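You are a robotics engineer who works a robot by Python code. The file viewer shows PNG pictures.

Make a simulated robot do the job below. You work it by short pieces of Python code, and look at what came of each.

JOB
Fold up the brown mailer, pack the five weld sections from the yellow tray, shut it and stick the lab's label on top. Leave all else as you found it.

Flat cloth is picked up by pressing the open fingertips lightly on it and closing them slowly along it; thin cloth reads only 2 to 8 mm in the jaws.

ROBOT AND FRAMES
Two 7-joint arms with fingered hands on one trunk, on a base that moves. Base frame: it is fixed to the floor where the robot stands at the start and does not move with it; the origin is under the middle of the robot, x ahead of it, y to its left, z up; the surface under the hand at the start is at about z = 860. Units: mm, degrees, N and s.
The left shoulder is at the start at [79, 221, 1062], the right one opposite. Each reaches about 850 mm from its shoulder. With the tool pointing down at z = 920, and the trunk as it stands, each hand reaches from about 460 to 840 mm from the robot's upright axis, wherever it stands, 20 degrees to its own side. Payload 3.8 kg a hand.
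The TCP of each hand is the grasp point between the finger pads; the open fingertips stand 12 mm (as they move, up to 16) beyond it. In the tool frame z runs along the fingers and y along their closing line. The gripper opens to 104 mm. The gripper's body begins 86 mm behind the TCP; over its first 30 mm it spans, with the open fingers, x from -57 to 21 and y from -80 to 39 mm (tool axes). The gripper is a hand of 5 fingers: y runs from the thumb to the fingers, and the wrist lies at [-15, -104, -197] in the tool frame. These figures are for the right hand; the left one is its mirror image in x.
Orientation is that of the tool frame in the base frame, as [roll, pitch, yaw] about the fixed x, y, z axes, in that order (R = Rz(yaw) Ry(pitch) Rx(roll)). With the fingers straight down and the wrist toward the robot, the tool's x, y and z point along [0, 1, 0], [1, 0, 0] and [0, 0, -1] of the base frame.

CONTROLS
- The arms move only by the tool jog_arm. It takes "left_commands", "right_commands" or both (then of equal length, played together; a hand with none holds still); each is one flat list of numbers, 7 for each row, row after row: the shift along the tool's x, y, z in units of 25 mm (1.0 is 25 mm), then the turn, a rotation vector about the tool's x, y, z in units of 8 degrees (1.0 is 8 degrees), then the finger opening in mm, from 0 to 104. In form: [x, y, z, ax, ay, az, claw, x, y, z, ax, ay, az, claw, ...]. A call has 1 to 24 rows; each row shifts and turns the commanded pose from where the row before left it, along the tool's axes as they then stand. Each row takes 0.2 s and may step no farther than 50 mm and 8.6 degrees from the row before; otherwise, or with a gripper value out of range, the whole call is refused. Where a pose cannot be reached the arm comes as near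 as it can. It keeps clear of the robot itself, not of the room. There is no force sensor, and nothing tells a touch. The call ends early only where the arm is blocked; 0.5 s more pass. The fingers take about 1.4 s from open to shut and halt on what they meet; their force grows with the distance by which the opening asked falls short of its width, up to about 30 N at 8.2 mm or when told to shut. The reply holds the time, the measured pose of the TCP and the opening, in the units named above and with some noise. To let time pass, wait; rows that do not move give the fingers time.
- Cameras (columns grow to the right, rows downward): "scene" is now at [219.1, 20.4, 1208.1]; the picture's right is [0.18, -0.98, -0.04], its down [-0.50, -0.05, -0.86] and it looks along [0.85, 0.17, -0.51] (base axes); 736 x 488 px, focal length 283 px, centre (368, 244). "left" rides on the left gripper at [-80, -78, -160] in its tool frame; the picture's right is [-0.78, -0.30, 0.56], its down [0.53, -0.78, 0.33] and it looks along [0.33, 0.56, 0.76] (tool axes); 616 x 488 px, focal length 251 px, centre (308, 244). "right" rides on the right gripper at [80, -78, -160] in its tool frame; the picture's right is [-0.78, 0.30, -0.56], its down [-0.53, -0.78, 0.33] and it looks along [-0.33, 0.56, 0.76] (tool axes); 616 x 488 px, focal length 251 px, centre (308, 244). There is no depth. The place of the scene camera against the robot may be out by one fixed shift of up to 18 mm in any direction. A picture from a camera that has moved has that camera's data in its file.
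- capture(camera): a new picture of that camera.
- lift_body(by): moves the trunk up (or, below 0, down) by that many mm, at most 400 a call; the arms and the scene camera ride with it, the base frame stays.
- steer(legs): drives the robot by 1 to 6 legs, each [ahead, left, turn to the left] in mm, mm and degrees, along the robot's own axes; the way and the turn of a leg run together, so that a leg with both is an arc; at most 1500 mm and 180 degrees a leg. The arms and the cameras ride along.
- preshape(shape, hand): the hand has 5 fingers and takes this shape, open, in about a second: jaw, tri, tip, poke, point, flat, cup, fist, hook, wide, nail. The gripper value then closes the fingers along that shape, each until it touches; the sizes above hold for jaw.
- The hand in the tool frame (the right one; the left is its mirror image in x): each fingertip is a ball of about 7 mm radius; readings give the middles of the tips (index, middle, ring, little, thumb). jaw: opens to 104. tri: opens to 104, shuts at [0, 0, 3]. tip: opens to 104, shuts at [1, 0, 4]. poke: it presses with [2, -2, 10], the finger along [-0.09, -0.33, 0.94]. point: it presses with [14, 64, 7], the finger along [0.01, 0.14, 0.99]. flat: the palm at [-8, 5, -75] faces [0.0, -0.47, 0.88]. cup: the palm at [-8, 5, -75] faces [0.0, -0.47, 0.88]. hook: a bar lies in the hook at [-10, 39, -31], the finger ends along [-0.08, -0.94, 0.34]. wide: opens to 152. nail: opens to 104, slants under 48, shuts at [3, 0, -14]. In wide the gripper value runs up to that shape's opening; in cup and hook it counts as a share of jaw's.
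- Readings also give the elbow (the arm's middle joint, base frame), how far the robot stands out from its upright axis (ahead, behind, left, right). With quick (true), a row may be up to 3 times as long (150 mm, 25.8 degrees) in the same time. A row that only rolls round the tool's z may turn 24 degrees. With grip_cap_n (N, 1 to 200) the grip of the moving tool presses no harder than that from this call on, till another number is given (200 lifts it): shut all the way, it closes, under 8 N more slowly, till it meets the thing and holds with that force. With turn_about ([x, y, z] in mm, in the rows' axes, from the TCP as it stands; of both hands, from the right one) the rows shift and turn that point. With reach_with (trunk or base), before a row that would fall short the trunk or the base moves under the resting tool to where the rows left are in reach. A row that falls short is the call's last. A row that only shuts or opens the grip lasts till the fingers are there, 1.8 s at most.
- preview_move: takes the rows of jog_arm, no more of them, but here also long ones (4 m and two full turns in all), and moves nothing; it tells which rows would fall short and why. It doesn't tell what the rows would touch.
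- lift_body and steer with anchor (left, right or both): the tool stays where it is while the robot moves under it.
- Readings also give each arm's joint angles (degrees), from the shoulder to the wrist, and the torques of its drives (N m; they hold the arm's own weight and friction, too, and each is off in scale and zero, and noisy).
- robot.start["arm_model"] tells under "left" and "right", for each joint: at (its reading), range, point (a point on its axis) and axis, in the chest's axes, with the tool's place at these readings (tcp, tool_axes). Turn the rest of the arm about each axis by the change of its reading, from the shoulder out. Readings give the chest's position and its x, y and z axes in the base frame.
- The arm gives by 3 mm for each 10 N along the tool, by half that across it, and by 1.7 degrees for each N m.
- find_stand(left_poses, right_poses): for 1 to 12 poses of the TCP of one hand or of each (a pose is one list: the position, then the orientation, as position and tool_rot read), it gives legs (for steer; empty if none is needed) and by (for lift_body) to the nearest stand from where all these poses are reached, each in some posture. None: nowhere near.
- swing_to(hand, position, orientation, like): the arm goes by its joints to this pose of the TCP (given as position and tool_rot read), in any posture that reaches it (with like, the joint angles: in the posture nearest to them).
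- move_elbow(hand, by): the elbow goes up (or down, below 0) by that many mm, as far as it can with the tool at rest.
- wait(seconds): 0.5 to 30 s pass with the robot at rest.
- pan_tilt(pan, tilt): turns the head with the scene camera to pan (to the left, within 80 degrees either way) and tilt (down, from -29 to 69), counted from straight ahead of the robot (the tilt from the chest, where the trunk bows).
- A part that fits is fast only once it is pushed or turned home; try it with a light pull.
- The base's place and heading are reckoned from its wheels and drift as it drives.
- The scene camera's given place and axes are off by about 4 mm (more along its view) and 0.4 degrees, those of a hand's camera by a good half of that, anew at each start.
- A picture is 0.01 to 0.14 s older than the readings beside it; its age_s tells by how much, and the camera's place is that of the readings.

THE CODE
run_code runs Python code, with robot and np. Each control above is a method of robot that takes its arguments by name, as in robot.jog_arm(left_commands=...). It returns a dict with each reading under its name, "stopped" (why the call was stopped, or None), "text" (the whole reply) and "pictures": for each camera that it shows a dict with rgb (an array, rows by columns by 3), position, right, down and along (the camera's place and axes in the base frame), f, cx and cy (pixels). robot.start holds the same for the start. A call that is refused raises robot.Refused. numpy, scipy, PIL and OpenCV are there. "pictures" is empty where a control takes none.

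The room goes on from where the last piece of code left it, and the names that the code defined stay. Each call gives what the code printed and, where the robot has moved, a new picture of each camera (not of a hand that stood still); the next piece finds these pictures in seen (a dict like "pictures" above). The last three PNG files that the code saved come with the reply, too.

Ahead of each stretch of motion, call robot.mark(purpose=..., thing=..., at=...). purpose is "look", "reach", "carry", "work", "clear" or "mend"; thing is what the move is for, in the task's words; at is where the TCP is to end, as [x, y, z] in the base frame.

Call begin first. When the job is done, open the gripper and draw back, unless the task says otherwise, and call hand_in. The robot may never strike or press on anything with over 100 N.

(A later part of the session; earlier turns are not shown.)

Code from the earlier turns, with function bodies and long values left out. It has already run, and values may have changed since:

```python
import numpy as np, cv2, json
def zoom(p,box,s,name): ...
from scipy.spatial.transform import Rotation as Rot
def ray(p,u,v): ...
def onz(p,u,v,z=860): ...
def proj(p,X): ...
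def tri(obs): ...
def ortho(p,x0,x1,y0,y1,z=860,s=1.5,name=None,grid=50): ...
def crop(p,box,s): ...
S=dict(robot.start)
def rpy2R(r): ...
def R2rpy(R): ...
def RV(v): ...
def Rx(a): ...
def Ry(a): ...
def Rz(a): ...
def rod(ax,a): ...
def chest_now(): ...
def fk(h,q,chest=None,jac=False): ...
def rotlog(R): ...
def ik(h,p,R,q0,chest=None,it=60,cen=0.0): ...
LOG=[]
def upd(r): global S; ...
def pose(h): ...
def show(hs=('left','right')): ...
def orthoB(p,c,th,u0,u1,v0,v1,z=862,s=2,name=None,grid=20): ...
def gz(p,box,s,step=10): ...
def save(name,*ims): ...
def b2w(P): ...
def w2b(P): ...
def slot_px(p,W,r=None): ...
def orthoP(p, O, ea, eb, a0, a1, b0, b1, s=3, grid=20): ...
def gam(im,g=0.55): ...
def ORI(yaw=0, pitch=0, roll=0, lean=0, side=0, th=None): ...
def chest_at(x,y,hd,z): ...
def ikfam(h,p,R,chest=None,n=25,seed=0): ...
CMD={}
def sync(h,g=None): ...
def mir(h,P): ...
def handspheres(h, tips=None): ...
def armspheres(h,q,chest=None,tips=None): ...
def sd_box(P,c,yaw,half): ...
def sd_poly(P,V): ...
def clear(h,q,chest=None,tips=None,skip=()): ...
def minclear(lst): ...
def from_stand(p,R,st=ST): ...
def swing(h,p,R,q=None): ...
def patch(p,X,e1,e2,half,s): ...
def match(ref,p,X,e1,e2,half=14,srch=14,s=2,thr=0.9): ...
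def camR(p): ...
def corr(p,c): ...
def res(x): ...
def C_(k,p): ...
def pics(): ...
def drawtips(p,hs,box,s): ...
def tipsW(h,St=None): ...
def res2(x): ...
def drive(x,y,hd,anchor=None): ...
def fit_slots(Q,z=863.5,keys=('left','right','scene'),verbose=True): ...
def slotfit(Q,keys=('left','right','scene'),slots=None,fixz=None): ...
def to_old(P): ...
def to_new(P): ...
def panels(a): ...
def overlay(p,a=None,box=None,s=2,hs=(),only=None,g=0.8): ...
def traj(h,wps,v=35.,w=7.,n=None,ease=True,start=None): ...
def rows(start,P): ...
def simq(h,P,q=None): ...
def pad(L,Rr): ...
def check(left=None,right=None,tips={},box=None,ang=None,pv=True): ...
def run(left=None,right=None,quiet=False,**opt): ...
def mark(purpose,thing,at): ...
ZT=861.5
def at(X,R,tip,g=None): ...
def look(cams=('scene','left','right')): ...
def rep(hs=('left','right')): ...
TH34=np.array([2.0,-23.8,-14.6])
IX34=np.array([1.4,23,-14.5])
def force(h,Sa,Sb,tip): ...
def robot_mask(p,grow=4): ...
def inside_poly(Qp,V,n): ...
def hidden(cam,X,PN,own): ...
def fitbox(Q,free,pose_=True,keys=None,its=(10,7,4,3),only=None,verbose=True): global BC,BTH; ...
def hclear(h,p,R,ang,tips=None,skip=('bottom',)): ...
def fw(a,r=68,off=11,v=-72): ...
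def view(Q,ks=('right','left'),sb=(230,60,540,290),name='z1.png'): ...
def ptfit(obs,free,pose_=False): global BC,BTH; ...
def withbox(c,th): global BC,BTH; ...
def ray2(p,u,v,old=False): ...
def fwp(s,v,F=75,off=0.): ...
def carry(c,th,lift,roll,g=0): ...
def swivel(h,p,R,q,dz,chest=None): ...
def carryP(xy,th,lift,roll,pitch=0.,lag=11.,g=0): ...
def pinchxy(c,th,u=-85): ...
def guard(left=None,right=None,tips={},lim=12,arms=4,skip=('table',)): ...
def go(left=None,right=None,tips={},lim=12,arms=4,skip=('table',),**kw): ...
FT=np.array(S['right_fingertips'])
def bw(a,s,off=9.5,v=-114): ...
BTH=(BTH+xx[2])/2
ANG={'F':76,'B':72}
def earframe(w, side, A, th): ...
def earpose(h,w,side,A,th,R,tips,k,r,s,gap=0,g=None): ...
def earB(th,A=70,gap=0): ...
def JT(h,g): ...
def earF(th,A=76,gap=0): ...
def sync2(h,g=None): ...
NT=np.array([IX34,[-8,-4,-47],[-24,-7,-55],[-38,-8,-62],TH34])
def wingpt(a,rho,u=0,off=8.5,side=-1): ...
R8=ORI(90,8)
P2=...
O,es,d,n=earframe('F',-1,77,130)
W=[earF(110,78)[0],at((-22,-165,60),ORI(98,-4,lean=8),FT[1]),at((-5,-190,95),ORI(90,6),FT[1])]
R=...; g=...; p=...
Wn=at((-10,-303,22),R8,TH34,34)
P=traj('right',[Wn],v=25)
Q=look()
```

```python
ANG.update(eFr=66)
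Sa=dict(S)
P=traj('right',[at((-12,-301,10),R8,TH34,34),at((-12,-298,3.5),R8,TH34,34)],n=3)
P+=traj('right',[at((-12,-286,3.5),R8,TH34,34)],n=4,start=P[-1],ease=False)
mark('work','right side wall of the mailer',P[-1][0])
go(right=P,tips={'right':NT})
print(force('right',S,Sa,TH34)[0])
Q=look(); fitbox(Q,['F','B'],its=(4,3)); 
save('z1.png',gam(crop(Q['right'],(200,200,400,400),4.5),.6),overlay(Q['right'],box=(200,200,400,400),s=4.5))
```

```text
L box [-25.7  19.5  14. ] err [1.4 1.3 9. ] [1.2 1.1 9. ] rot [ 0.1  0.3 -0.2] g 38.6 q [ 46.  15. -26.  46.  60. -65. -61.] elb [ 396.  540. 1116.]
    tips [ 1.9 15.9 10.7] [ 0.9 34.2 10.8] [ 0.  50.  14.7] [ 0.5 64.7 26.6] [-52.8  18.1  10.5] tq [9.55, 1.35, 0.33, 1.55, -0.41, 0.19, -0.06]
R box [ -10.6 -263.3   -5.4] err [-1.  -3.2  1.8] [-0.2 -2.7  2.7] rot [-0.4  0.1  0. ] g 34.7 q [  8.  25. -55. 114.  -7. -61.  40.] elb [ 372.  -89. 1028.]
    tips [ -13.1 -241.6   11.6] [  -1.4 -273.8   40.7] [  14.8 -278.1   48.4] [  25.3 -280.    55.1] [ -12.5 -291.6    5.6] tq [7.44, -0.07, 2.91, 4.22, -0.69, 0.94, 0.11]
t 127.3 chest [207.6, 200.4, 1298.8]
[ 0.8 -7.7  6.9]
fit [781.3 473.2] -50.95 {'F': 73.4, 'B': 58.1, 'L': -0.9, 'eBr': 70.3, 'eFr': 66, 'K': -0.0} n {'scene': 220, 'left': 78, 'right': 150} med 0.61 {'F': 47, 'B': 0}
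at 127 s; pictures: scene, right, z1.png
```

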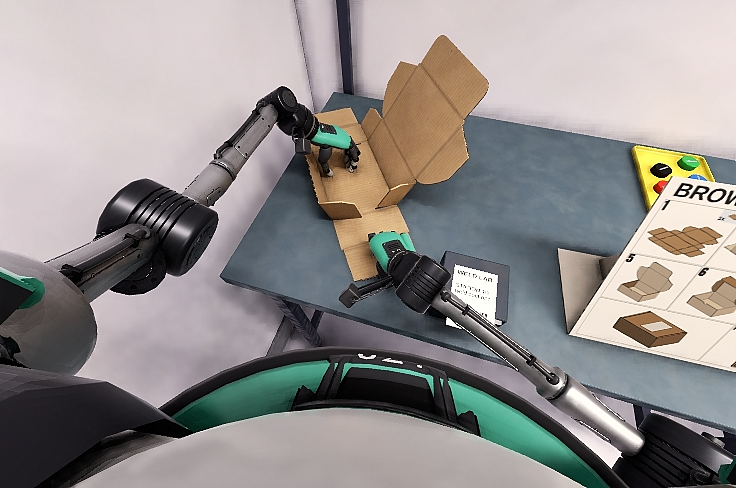

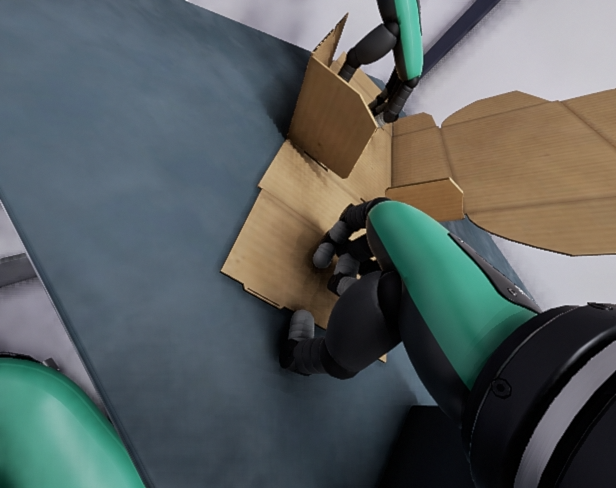

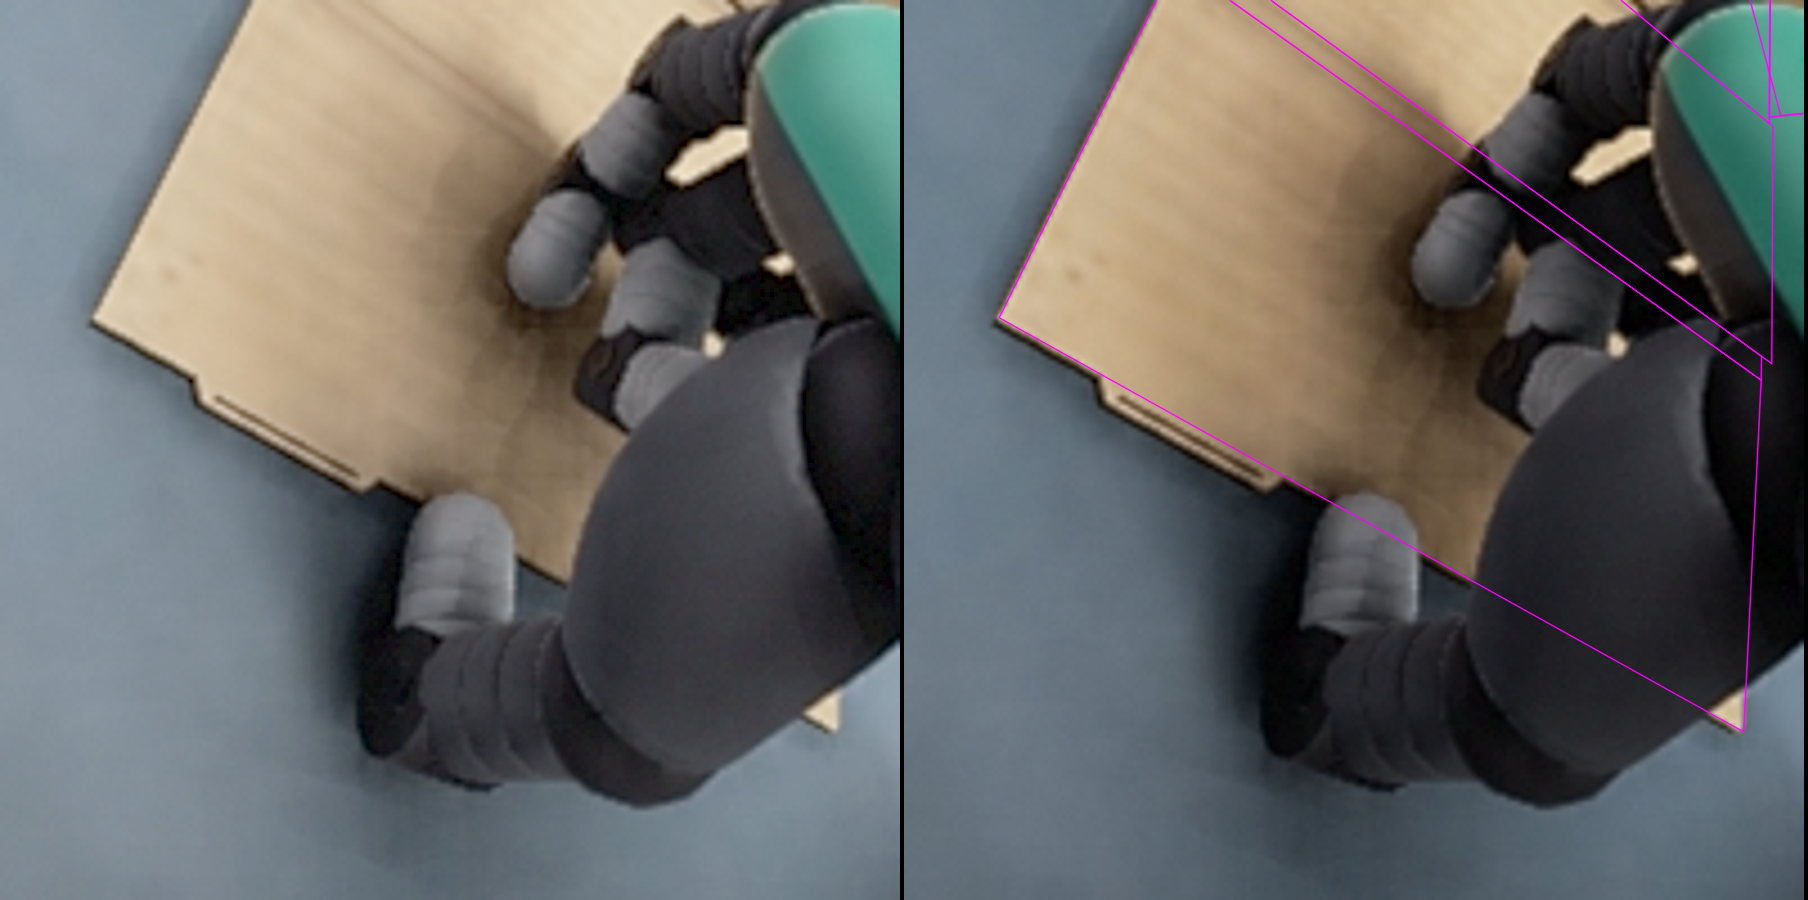

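```python
def notch(a,rho,pitch,u=-12,side=-1,yaw=90):
    E=np.array([-rho*np.cos(np.radians(a)),1.5+rho*np.sin(np.radians(a))]); t=np.radians(147+pitch-8)
    c=E+8.3*np.array([np.cos(t),np.sin(t)])
    return at((u,side*(122.5-c[0]),c[1]),ORI(yaw,pitch),TH34,34)
print(w2b(CMD['right'][0]+CMD['right'][1]@TH34), w2b(notch(-1,158.5,8)[0]+R8@TH34))
P=traj('right',[notch(4,157,14),notch(10,156,18),notch(16,154,21)],v=10,w=4)
print(len(P))
mark('work','right side wall of the mailer',P[-1][0])
go(right=P,tips={'right':NT})
print(force('right',S,Sa,TH34)[0])
ANG.update(Sr=8,Ir=15)
Q=look(); fitbox(Q,['Sr','Ir'],pose_=False); view(Q)
```

```text
[ -12.4 -288.1    3.5] [ -12.1 -287.9    3.3]
7
L box [-25.6  19.3  13.7] err [1.1 3.4 8. ] [1.9 2.5 9.4] rot [ 0.3  0.2 -0.2] g 39.2 q [ 47.  15. -26.  46.  61. -65. -61.] elb [ 396.  540. 1116.]
    tips [ 2.  15.6 10.4] [ 0.8 32.9  9.4] [ 0.2 49.6 14.5] [ 0.6 64.4 26.5] [-53.4  16.8  10.4] tq [9.2, 0.12, -0.16, 1.19, -0.02, -0.47, 0.04]
R box [  -9.6 -253.2   42. ] err [ 0.5 -2.8 -0.4] [ 0.3 -2.   1. ] rot [-0.3  0.2  0.1] g 34.9 q [  4.  28. -54. 121. -19. -52.  46.] elb [ 361. -108. 1032.]
    tips [ -12.1 -235.9   63.4] [  -0.3 -273.9   84.5] [  15.9 -279.8   91. ] [  26.4 -283.1   97. ] [ -12.  -282.6   48.2] tq [8.36, -0.14, 4.07, 6.32, -1.14, 0.86, 0.05]
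t 129.1 chest [208.9, 201.0, 1300.1]
[-1.2 -6.1  0.3]
fit [781.3 473.2] -50.95 {'F': 73.4, 'B': 58.1, 'L': -0.9, 'eBr': 70.3, 'eFr': 66, 'K': -0.0, 'Sr': 5.7, 'Ir': 22.1} n {'scene': 210, 'left': 71, 'right': 171} med 0.75 {'Sr': 33, 'Ir': 36}
at 129 s; pictures: scene, right, z1.png, z2.png
```

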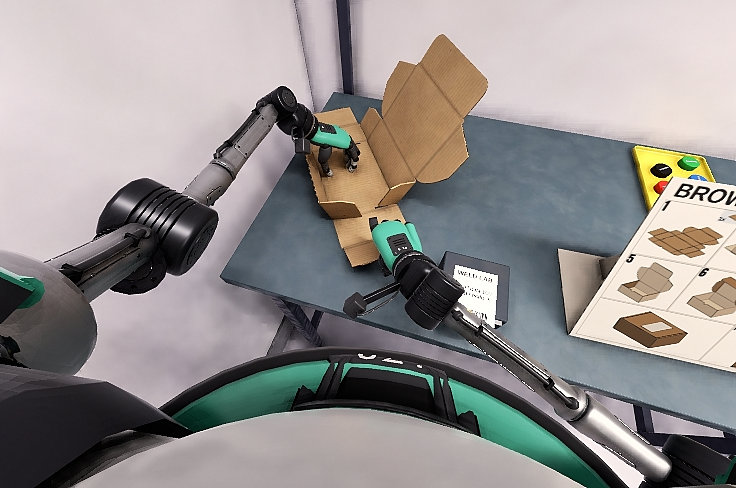

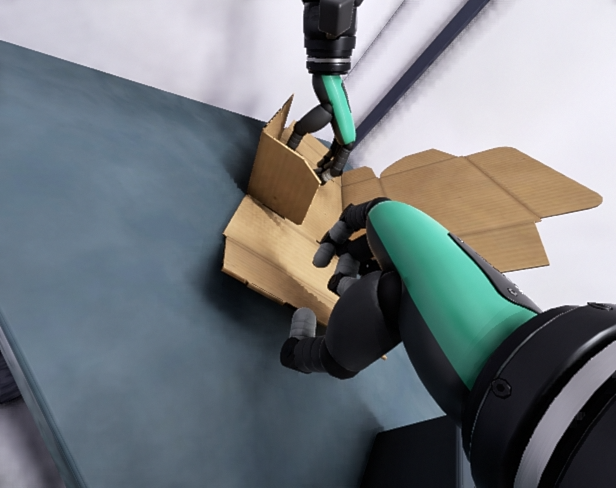

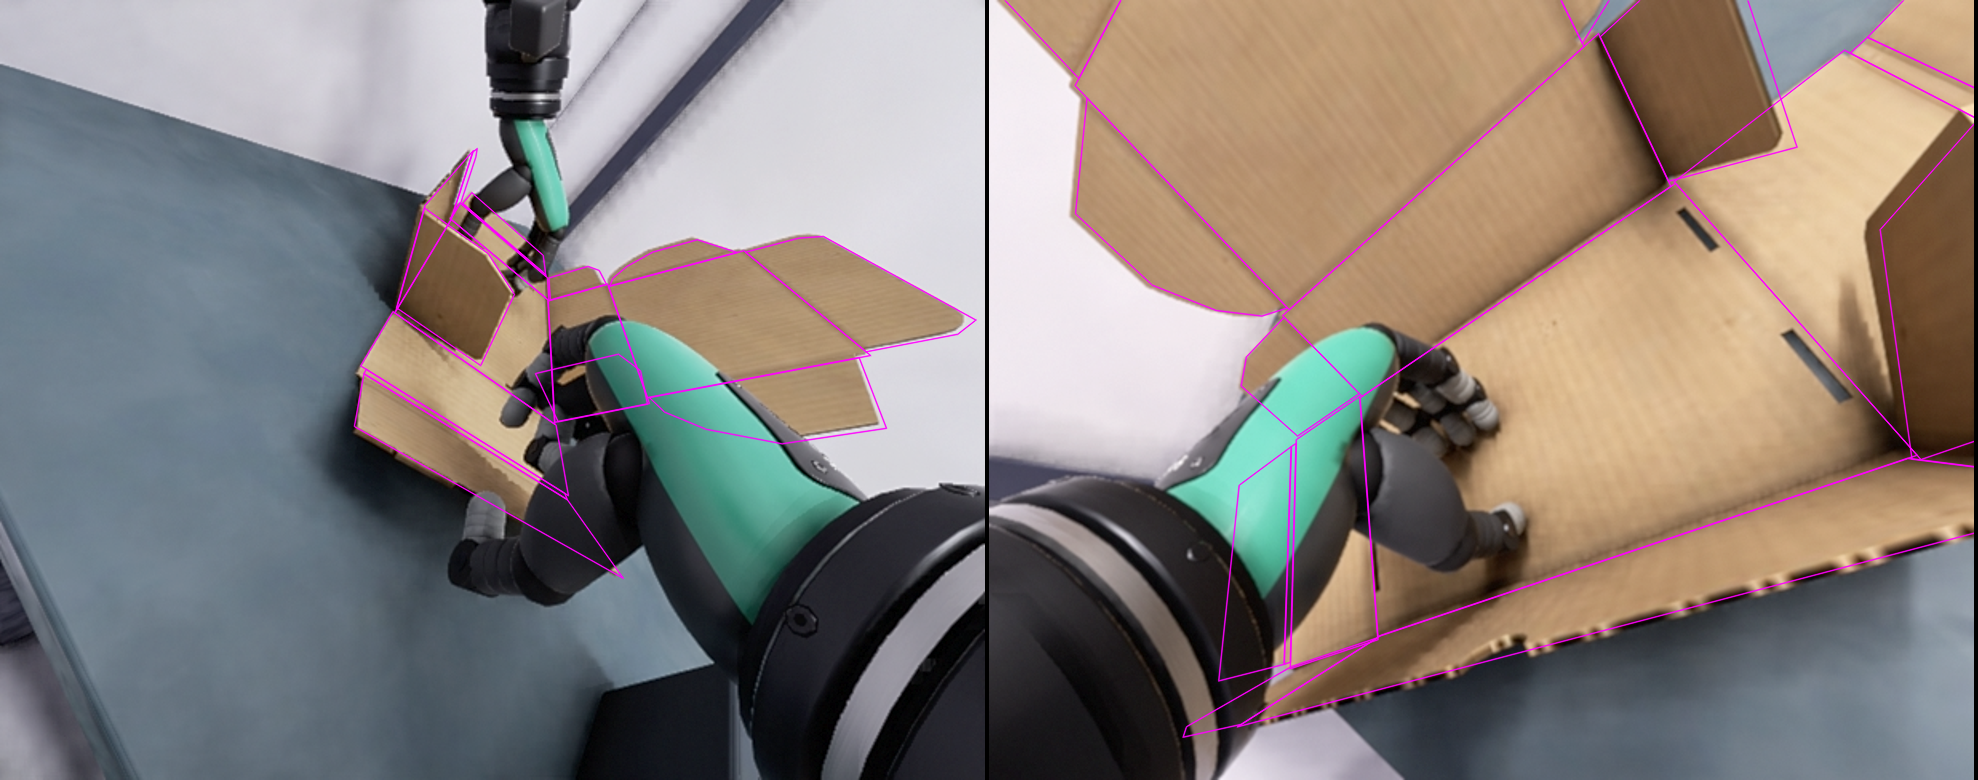

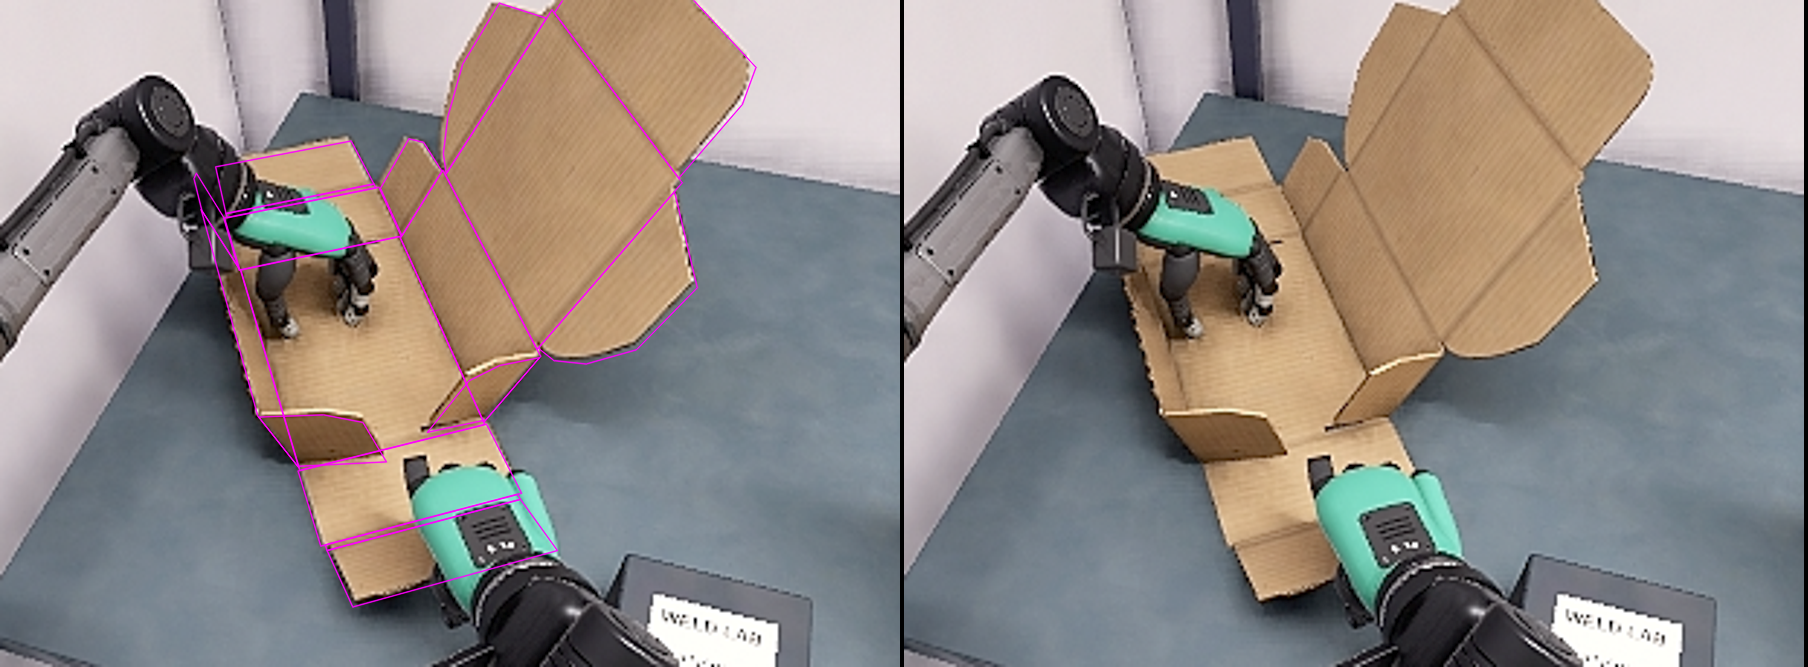

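```python
fitbox(Q,['Sr','Ir','F','B']); slotfit(Q)
def wingxy(th,ph,r,off=0.):
    # (y inward, z) of a point at r along the inner wall (from its hinge), off toward its outer face
    t=np.radians(th); m=np.radians(th+ph/2); s=np.radians(th+ph)
    P=np.array([0,1.5])+78.5*np.array([-np.cos(t),np.sin(t)])+6.5*np.array([-np.cos(m),np.sin(m)])
    return P+r*np.array([-np.cos(s),np.sin(s)])+off*np.array([-np.sin(s),-np.cos(s)])
def notch2(th,ph,pitch,pre=2.,u=-12):
    E=wingxy(th,ph,77-pre); t=np.radians(147+pitch-8); c=E+8.3*np.array([np.cos(t),np.sin(t)])
    return at((u,-122.5+c[0],c[1]),ORI(90,pitch),TH34,34)
def face(th,ph,r,pitch,u=-12):
    c=wingxy(th,ph,r,8.5); return at((u,-122.5+c[0],c[1]),ORI(90,pitch),TH34,34)
W=[notch2(18,32,22),notch2(32,40,23),face(48,42,69,24),face(62,44,65,26)]
print(w2b(CMD['right'][0]+CMD['right'][1]@TH34),[w2b(p+R@TH34) for p,R,g in W])
P=traj('right',W,v=16,w=4)
check(right=P,tips={'right':NT},pv=False)
mark('work','right side wall of the mailer',P[-1][0])
go(right=P,tips={'right':NT})
print(force('right',S,Sa,TH34)[0])
ANG.update(Sr=60,Ir=46,eFr=78,eBr=74)
Q=look(); fitbox(Q,['Sr','Ir','F','B','eFr','eBr']); view(Q)
```

```text
fit [783.4 475.2] -50.62 {'F': 73.6, 'B': 57.9, 'L': -0.9, 'eBr': 70.3, 'eFr': 66, 'K': -0.0, 'Sr': 4.4, 'Ir': 22.5} n {'scene': 219, 'left': 79, 'right': 180} med 0.54 {'Sr': 34, 'Ir': 38, 'F': 52, 'B': 0}
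slots [('l', 42, -116.5), ('s', 42, -116.5)] [761.2 484.9 -40.2 869.8] [ 0.3  0.3  0.8 -1.1]
[ -13.4 -281.2   46.8] [array([ -12. , -258.6,   89.5]), array([ -12. , -224.1,  122.1]), array([ -12. , -185.9,  134.9]), array([ -12. , -150.3,  142.1])]
right 12 rows; ikerr 0.0 margin [ 71.  37.  93.  21. 145.  54. 127.] q end [ 25.  14. -51. 108.  -6. -57.  37.] elbow [ 442.  -17. 1042.]
    {'table': (48, 'thumb', 0), 'printer': (66, 'palm', 0), 'label': (76, 'cuff', 0), 'card': (142, 'upper', 11), 'wall': (311, 'f0', 11)}
    arms apart (62, 'cam', 'f0', 11)
L box [-25.6  16.4  14.1] err [1.2 4.  9.1] [1.1 1.7 9.2] rot [ 0.3  0.2 -0.2] g 39.8 q [ 47.  15. -26.  46.  61. -65. -62.] elb [ 398.  538. 1119.]
    tips [ 2.  12.6 10.9] [ 1.6 31.6 11. ] [ 0.3 46.7 15. ] [ 0.9 61.4 27. ] [-53.2  14.3  10.8] tq [8.72, -0.57, -0.06, 1.13, -0.01, -0.44, 0.14]
R box [ -10.2 -122.3  139.1] err [-0.  1. -1.] [-0.3 -0.7  0.3] rot [-0.4  0.3 -0.2] g 32.9 q [ 25.  14. -51. 108.  -6. -57.  37.] elb [ 442.  -14. 1043.]
    tips [ -12.6 -106.9  161.9] [  -0.9 -146.6  179.6] [  15.3 -153.1  185.6] [  25.8 -157.   191.3] [ -11.6 -150.6  142.3] tq [10.14, -1.37, 3.41, 6.32, -0.6, 0.86, 0.15]
t 132.0 chest [208.0, 200.6, 1300.6]
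[-0.1 -3.2 -1.2]
fit [782.  475.8] -50.8 {'F': 73.7, 'B': 57.9, 'L': -0.9, 'eBr': 71.5, 'eFr': 62.6, 'K': -0.0, 'Sr': 59.0, 'Ir': 66.4} n {'scene': 147, 'left': 69, 'right': 94} med 0.45 {'Sr': 11, 'Ir': 1, 'F': 46, 'B': 0, 'eFr': 3, 'eBr': 8}
at 132 s; pictures: scene, right, z1.png, z2.png
```

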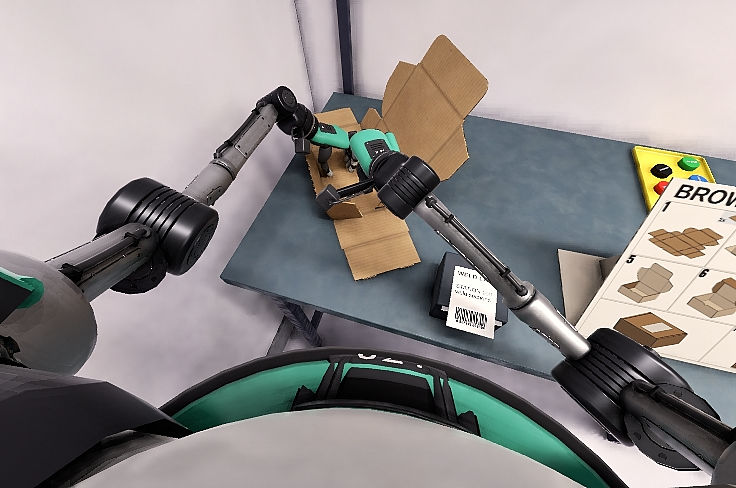

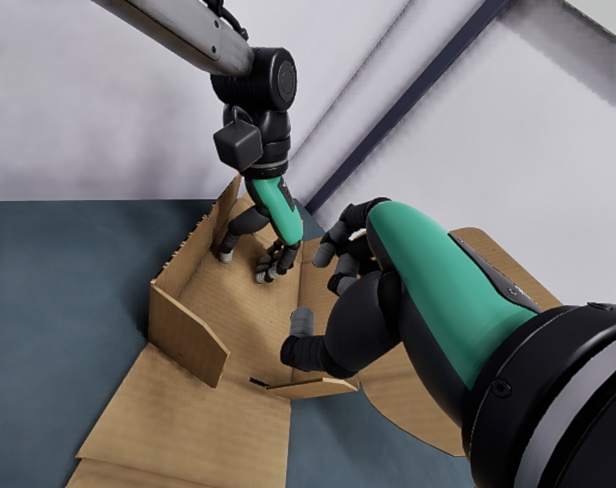

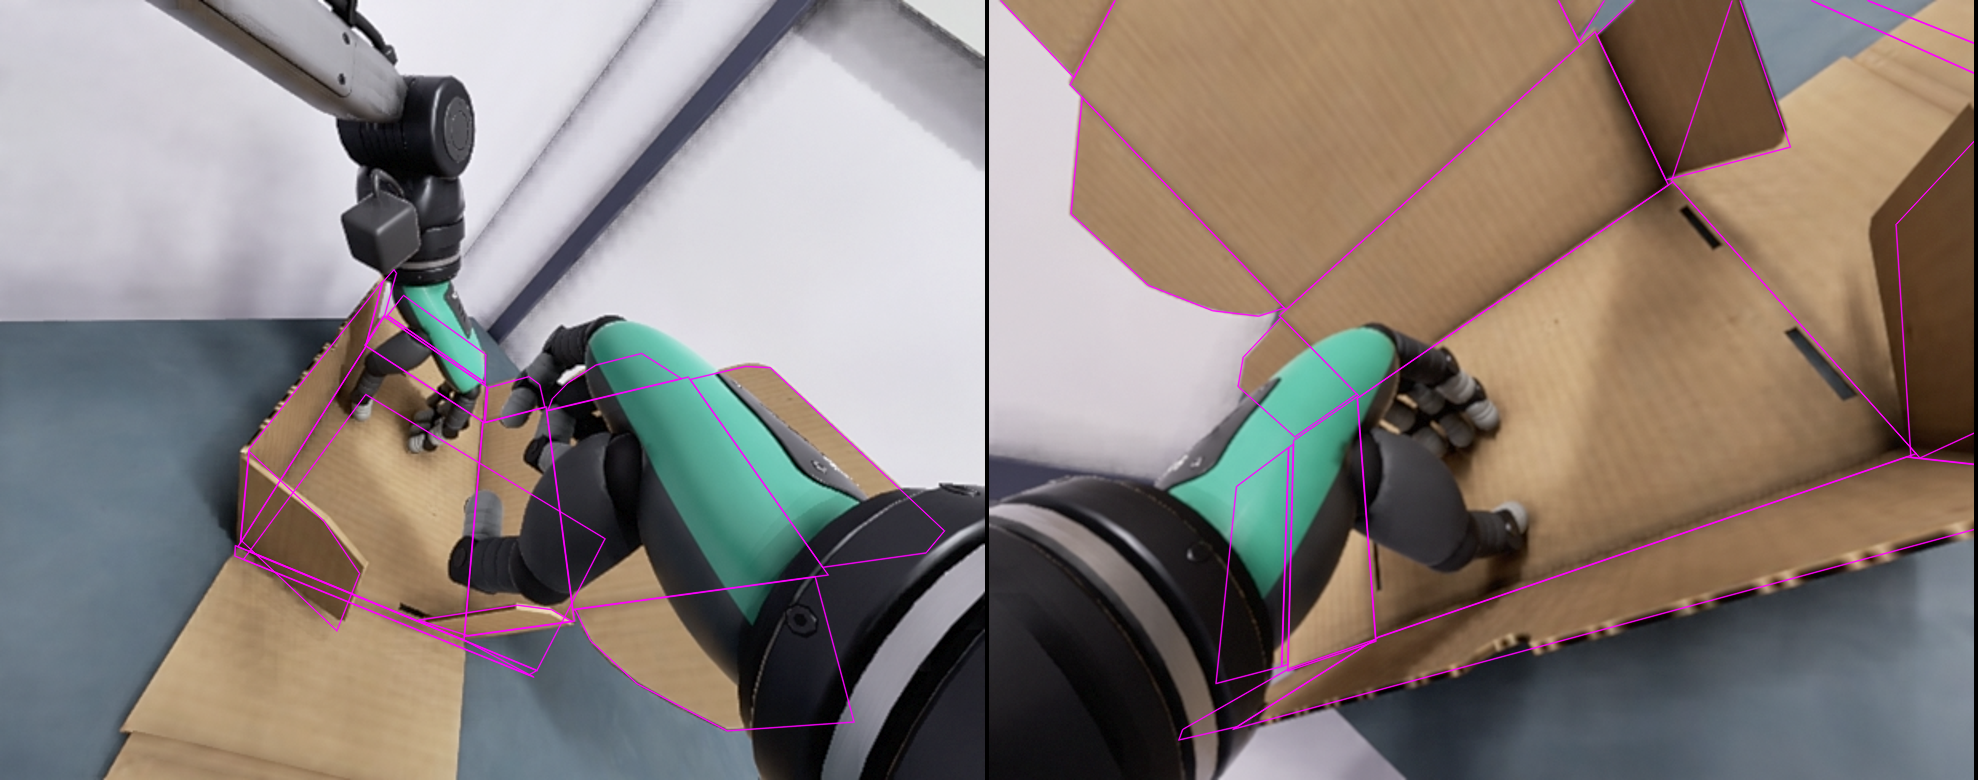

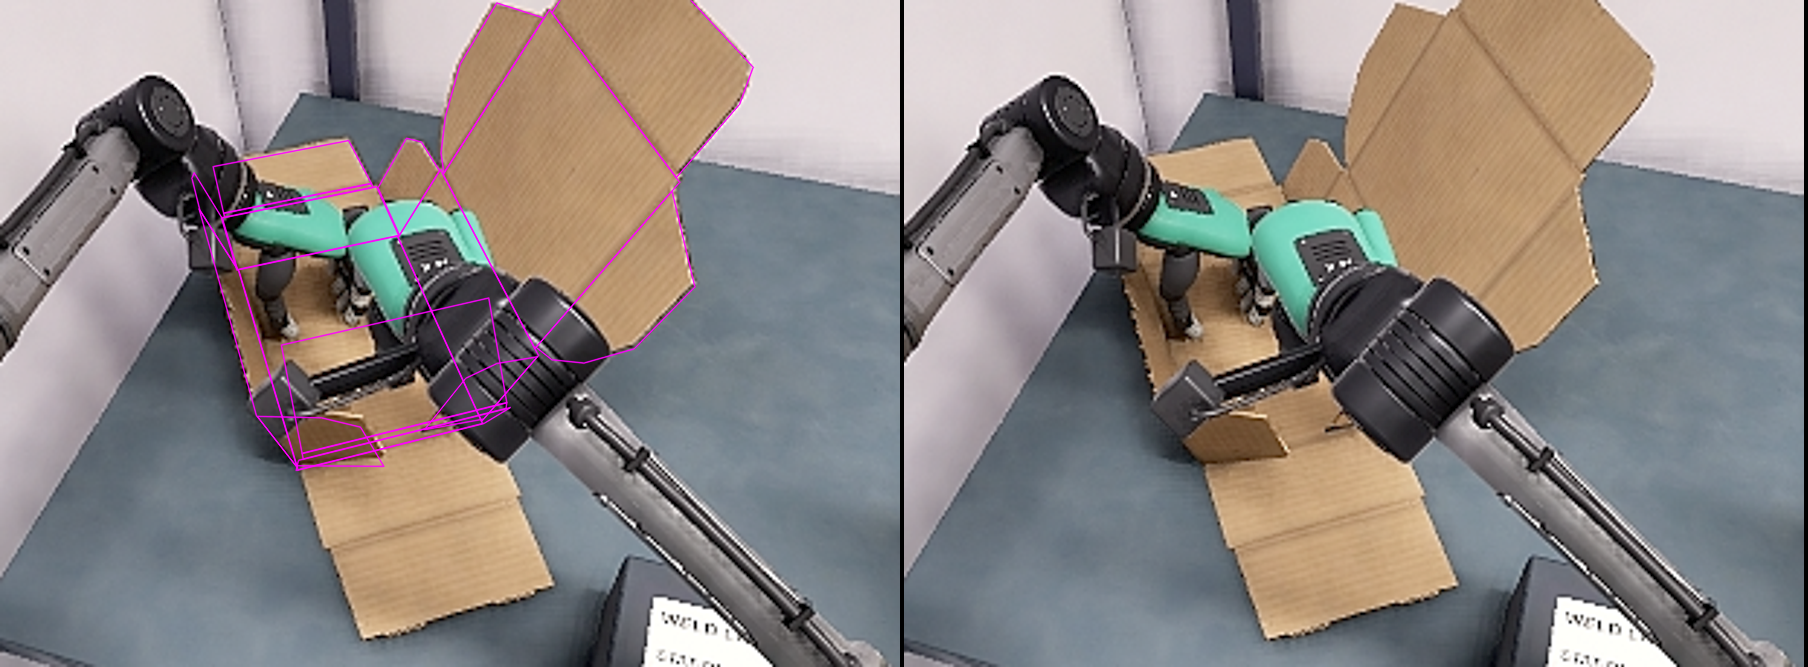

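```python
ANG.update(Sr=2,Ir=6,eFr=67)
fitbox(Q,['Sr','Ir','F','B'])
print(panels(ANG)['Ir'])
view(Q,sb=(300,180,460,300))
```

```text
fit [781.9 474.6] -50.54 {'F': 73.0, 'B': 58.0, 'L': -0.9, 'eBr': 71.5, 'eFr': 67, 'K': -0.0, 'Sr': 0.3, 'Ir': 3.4} n {'scene': 200, 'left': 79, 'right': 121} med 0.5 {'Sr': 35, 'Ir': 47, 'F': 47, 'B': 0}
[[ -77.5 -207.5    2.1]
 [ -74.  -284.3    7.1]
 [  74.  -284.3    7.1]
 [  77.5 -207.5    2.1]]
at 132 s; pictures: z1.png, z2.png
```

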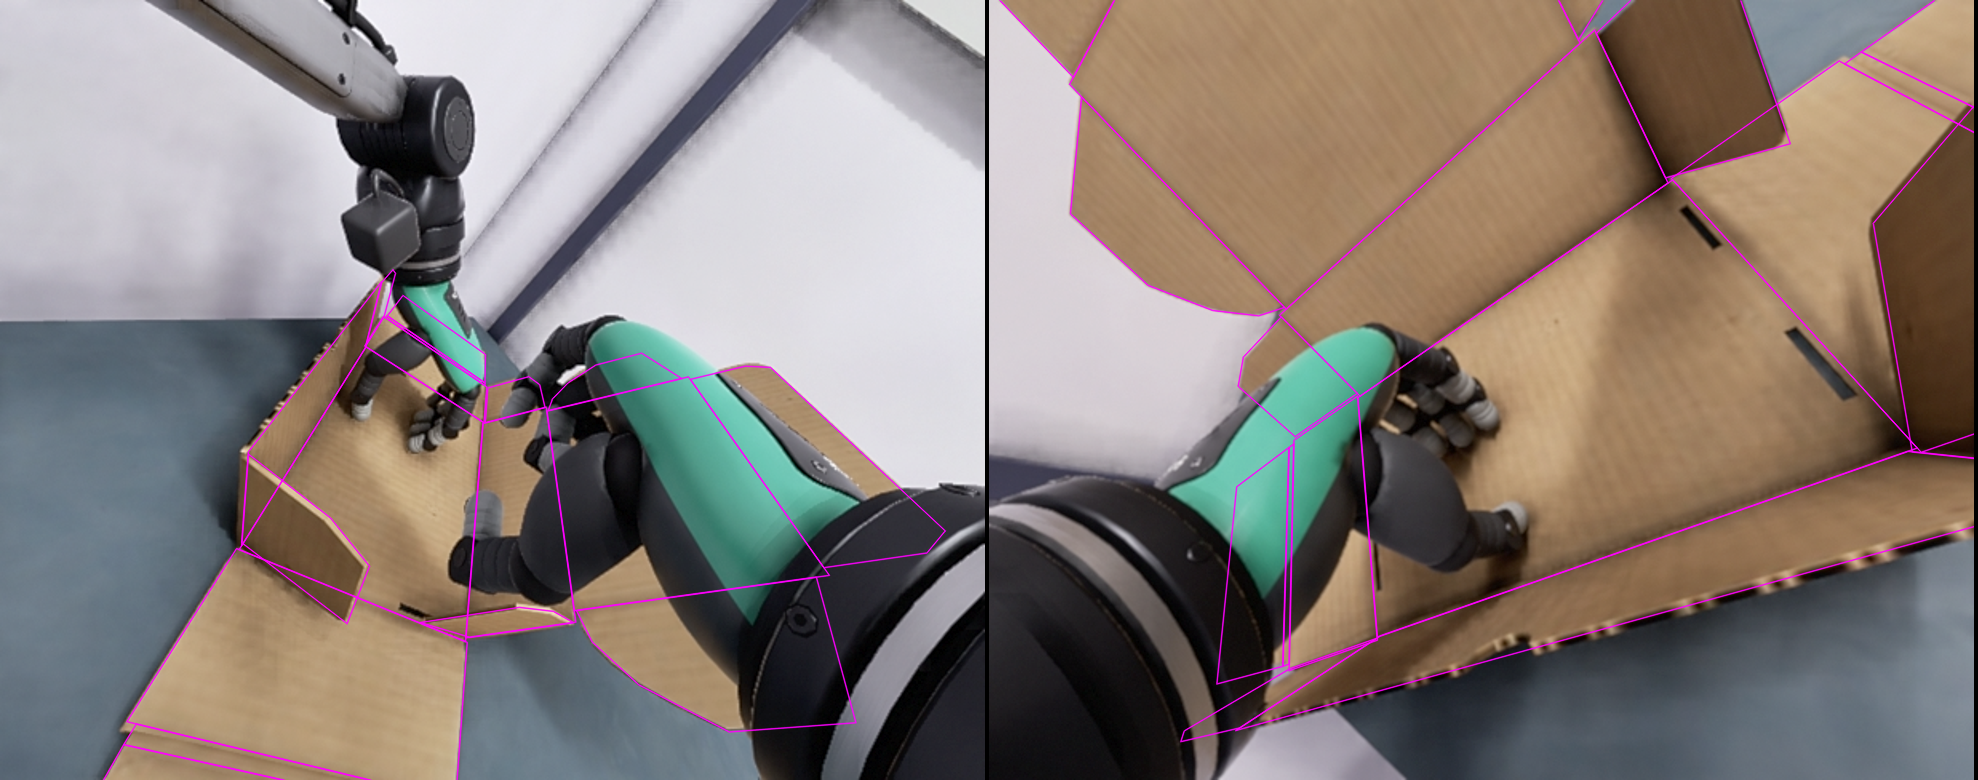

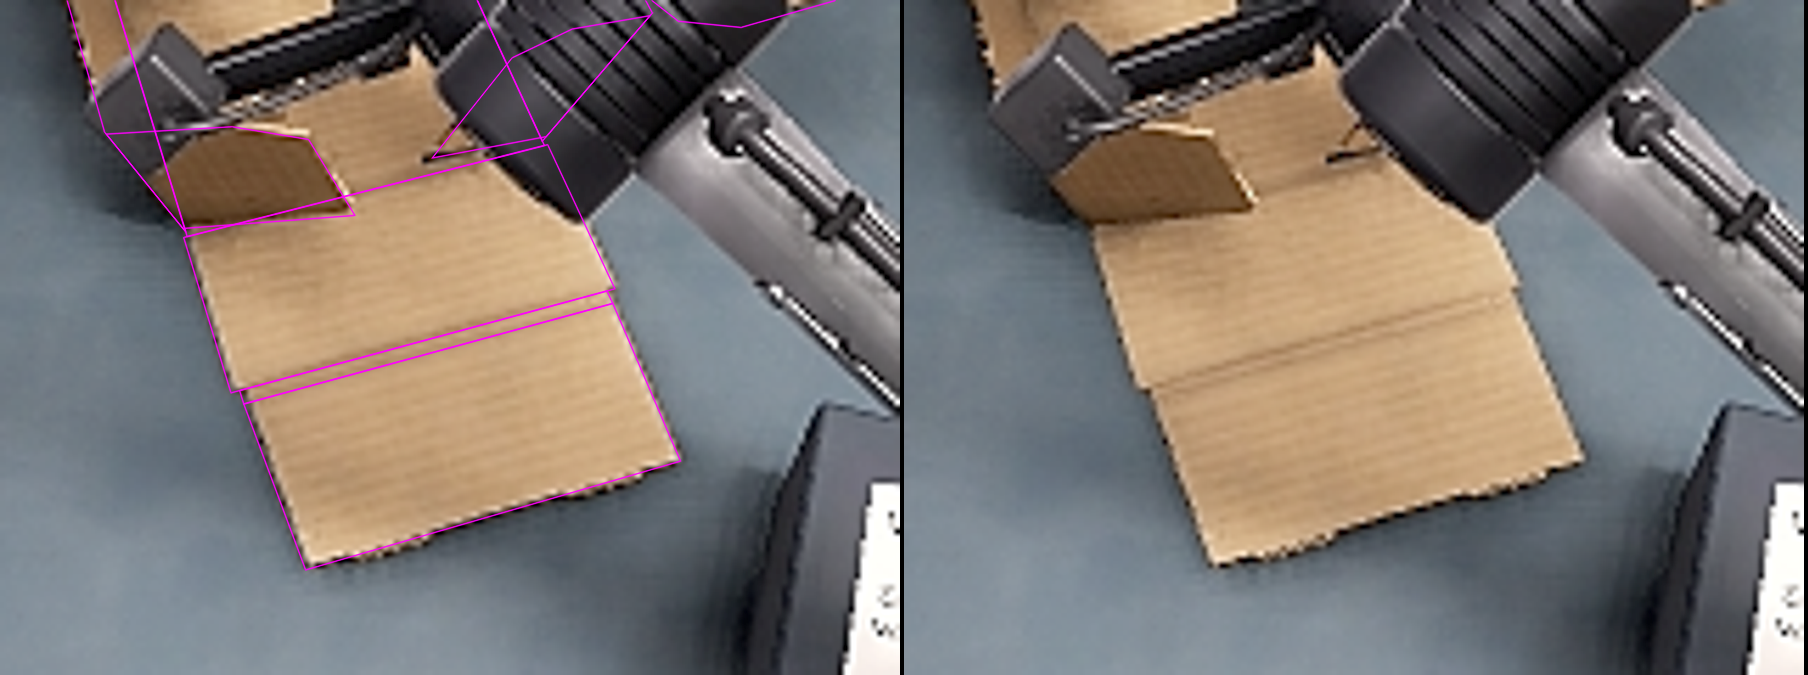

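```python
R6=ORI(90,7)
P=traj('right',[at((-12,-250,85),ORI(90,14),TH34,34),at((-12,-299,22),R6,TH34,34),at((-12,-299,3.5),R6,TH34,34)],v=34)
P+=traj('right',[at((-12,-286.5,3.5),R6,TH34,34)],n=3,start=P[-1],ease=False)
pL,RL,gL=CMD['left']; PL=traj('left',[(pL+Rz(BTH)@np.array([0,1,-3.]),RL,gL)],n=4)
check(left=PL,right=P,tips={'right':NT},pv=False)
mark('mend','right side wall of the mailer',P[-1][0])
go(left=PL,right=P,tips={'right':NT})
print(force('right',S,Sa,TH34)[0])
Q=look(); fitbox(Q,['Sr','Ir','F','B'],its=(5,4,3)); 
save('z1.png',gam(crop(Q['right'],(200,200,400,400),4.5),.6),overlay(Q['right'],box=(200,200,400,400),s=4.5))
```

```text
left 11 rows; ikerr 0.0 margin [112.  37. 121.  41. 103.  51. 109.] q end [ 47.  14. -25.  43.  61. -64. -63.] elbow [ 394.  536. 1118.]
    {'table': (-7, 'thumb', 2), 'printer': (300, 'cam', 0), 'label': (324, 'cam', 0), 'card': (494, 'f0', 0), 'wall': (111, 'wrist', 0)}
right 11 rows; ikerr 0.0 margin [ 73.  38.  92.  24. 157.  50. 132.] q end [  9.  25. -55. 113.  -6. -60.  39.] elbow [ 378.  -88. 1029.]
    {'table': (-2, 'thumb', 7), 'printer': (38, 'palm', 7), 'label': (54, 'palm', 7), 'card': (146, 'upper', 0), 'wall': (319, 'f0', 0)}
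    arms apart (68, 'cam', 'f0', 0)
L box [-25.1  18.6  13.6] err [ 1.3  2.5 11.9] [ 0.9  2.4 11.4] rot [ 0.4  0.6 -0.2] g 39.8 q [ 47.  14. -26.  45.  60. -65. -62.] elb [ 402.  540. 1120.]
    tips [ 2.4 14.8 10.2] [ 0.7 32.1 10.5] [ 0.8 48.8 14.3] [ 1.5 63.5 26.4] [-52.8  16.5  10.5] tq [6.81, -0.33, -0.61, 0.96, -0.12, -0.14, 0.08]
R box [ -12.  -264.2   -5.8] err [-2.1 -3.1  2.1] [-1.8 -3.2  2.5] rot [-0.   0.3  0. ] g 35.1 q [  9.  26. -56. 114.  -5. -60.  40.] elb [ 380.  -90. 1031.]
    tips [ -14.5 -242.3   10.9] [  -2.6 -274.2   40.4] [  13.6 -278.4   48. ] [  24.2 -280.2   54.7] [ -13.6 -291.9    5.5] tq [7.63, 0.31, 3.11, 4.49, -0.71, 0.77, 0.12]
t 134.7 chest [207.4, 200.1, 1299.0]
[ 0.1 -6.2  5.5]
fit [782.7 474.7] -50.55 {'F': 73.4, 'B': 57.9, 'L': -0.9, 'eBr': 71.5, 'eFr': 67, 'K': -0.0, 'Sr': 1.3, 'Ir': -4.5} n {'scene': 218, 'left': 81, 'right': 145} med 0.5 {'Sr': 37, 'Ir': 35, 'F': 48, 'B': 0}
at 135 s; pictures: scene, right, z1.png
```

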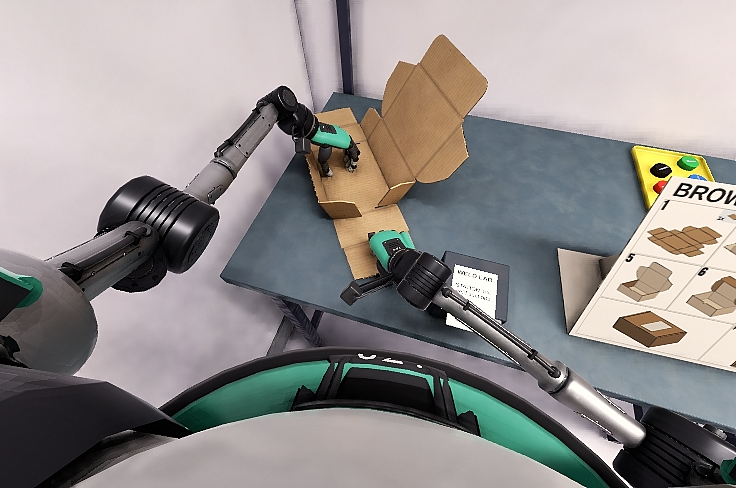

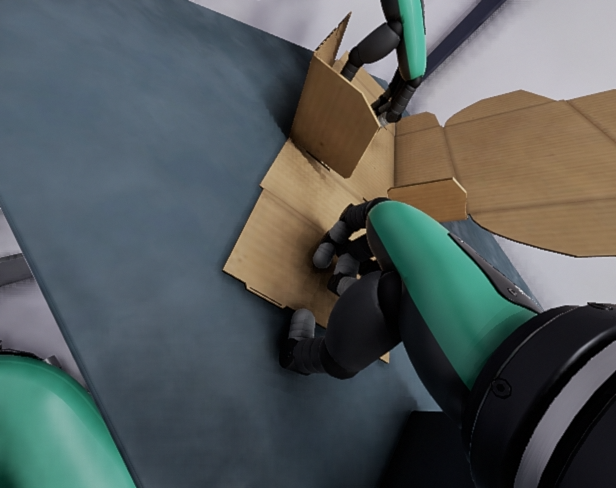

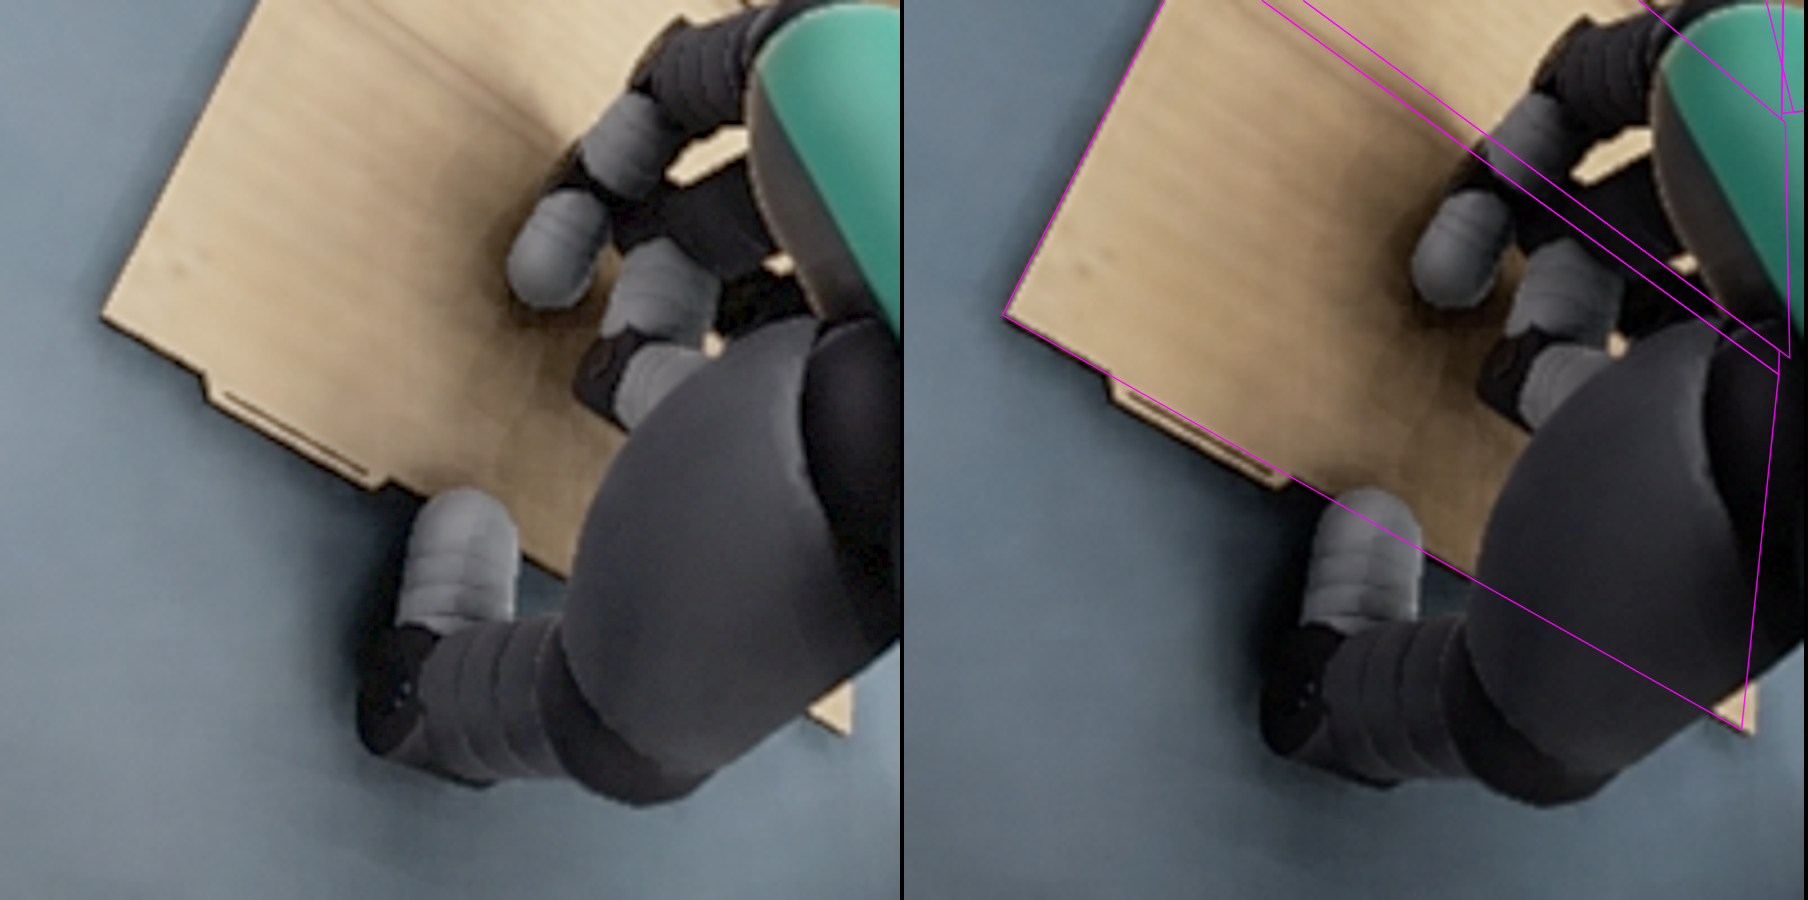

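```python
ANG.update(Sr=0,Ir=0)
def notch2(th,ph,pitch,pre=4.5,u=-12):
    E=wingxy(th,ph,77-pre); t=np.radians(150+pitch-7); c=E+8.3*np.array([np.cos(t),np.sin(t)])
    return at((u,-122.5+c[0],c[1]),ORI(90,pitch),TH34,34)
W=[notch2(0,8,12),notch2(0,20,22),notch2(0,35,32),notch2(0,50,39),notch2(0,64,42,pre=3.5)]
print([w2b(p+R@TH34) for p,R,g in W])
P=traj('right',W,v=10,w=4)
check(right=P,tips={'right':NT},pv=True)
for i,(p,R,g) in enumerate(P): print(i,w2b(p+R@TH34),end=' ')
mark('mend','right side wall of the mailer',P[-1][0])
go(right=P,tips={'right':NT})
print(force('right',S,Sa,TH34)[0])
ANG.update(Sr=1,Ir=62)
Q=look(); fitbox(Q,['Sr','Ir','F','B']); view(Q,sb=(280,130,480,300))
```

```text
[array([ -12. , -286.8,   15.6]), array([ -12. , -283.5,   29.6]), array([ -12. , -274.9,   45.8]), array([ -12. , -261.8,   59.5]), array([ -12. , -247. ,   70.3])]
right 12 rows; ikerr 0.0 margin [ 61.  47.  91.  26. 114.  56. 109.] q end [ -4.  24. -49. 115. -50. -31.  63.] elbow [ 319. -102. 1022.]
    {'table': (2, 'thumb', 0), 'printer': (41, 'cuff', 5), 'label': (39, 'wrist', 9), 'card': (183, 'fore', 0), 'wall': (377, 'f0', 11)}
    arms apart (137, 'cam', 'f0', 11)
    preview: every row is in reach | right fingertips at the last pose, as now bent (base frame): [[612.0, 350.0, 963.0], [586.0, 314.0, 969.0], [590.0, 297.0, 973.0], [593.0, 285.0, 977.0], [582.0, 325.0, 930.0]]
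0 [ -12.2 -287.2    7.8] 1 [ -12.  -286.8   15.5] 2 [ -11.9 -286.    21.2] 3 [ -12.  -284.7   26.2] 4 [ -12.  -282.7   31.7] 5 [ -12.  -279.8   37.9] 6 [ -12.  -276.    44.2] 7 [ -12.  -271.2   50.5] 8 [ -12.  -265.1   56.7] 9 [ -12.  -258.4   62.4] 10 [ -12.  -251.    67.8] 11 [ -12.  -247.    70.3] L box [-24.8  18.5  14. ] err [ 1.4  3.5 11.8] [ 2.3  2.4 12.2] rot [ 0.3  0.5 -0. ] g 40.5 q [ 47.  14. -26.  45.  60. -65. -62.] elb [ 398.  540. 1120.]
    tips [ 2.7 14.7 10.6] [ 1.  32.  10.9] [ 1.  48.8 14.7] [ 1.6 63.5 26.7] [-52.5  16.2  10.8] tq [6.83, -0.17, -0.69, 0.39, -0.3, -0.06, -0.04]
R box [ -10.5 -220.4   75.7] err [-1.2 -1.3 -0.5] [ 0.1 -0.4  1.1] rot [-0.4  0.3  0.2] g 32.5 q [ -4.  24. -48. 116. -49. -31.  63.] elb [ 318. -102. 1025.]
    tips [ -13.  -211.9  101.9] [  -1.1 -254.9  108. ] [  15.1 -262.6  111.9] [  25.7 -267.9  116.3] [ -11.3 -247.6   70.1] tq [5.69, -0.18, 1.49, 7.34, -0.51, 0.38, 0.09]
t 137.4 chest [208.4, 200.6, 1300.4]
[-0.7  5.1 -2.2]
fit [782.4 475.3] -50.63 {'F': 73.7, 'B': 57.8, 'L': -0.9, 'eBr': 71.5, 'eFr': 67, 'K': -0.0, 'Sr': 19.9, 'Ir': 73.2} n {'scene': 196, 'left': 74, 'right': 92} med 0.49 {'Sr': 25, 'Ir': 4, 'F': 49, 'B': 0}
at 137 s; pictures: scene, right, z1.png, z2.png
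```

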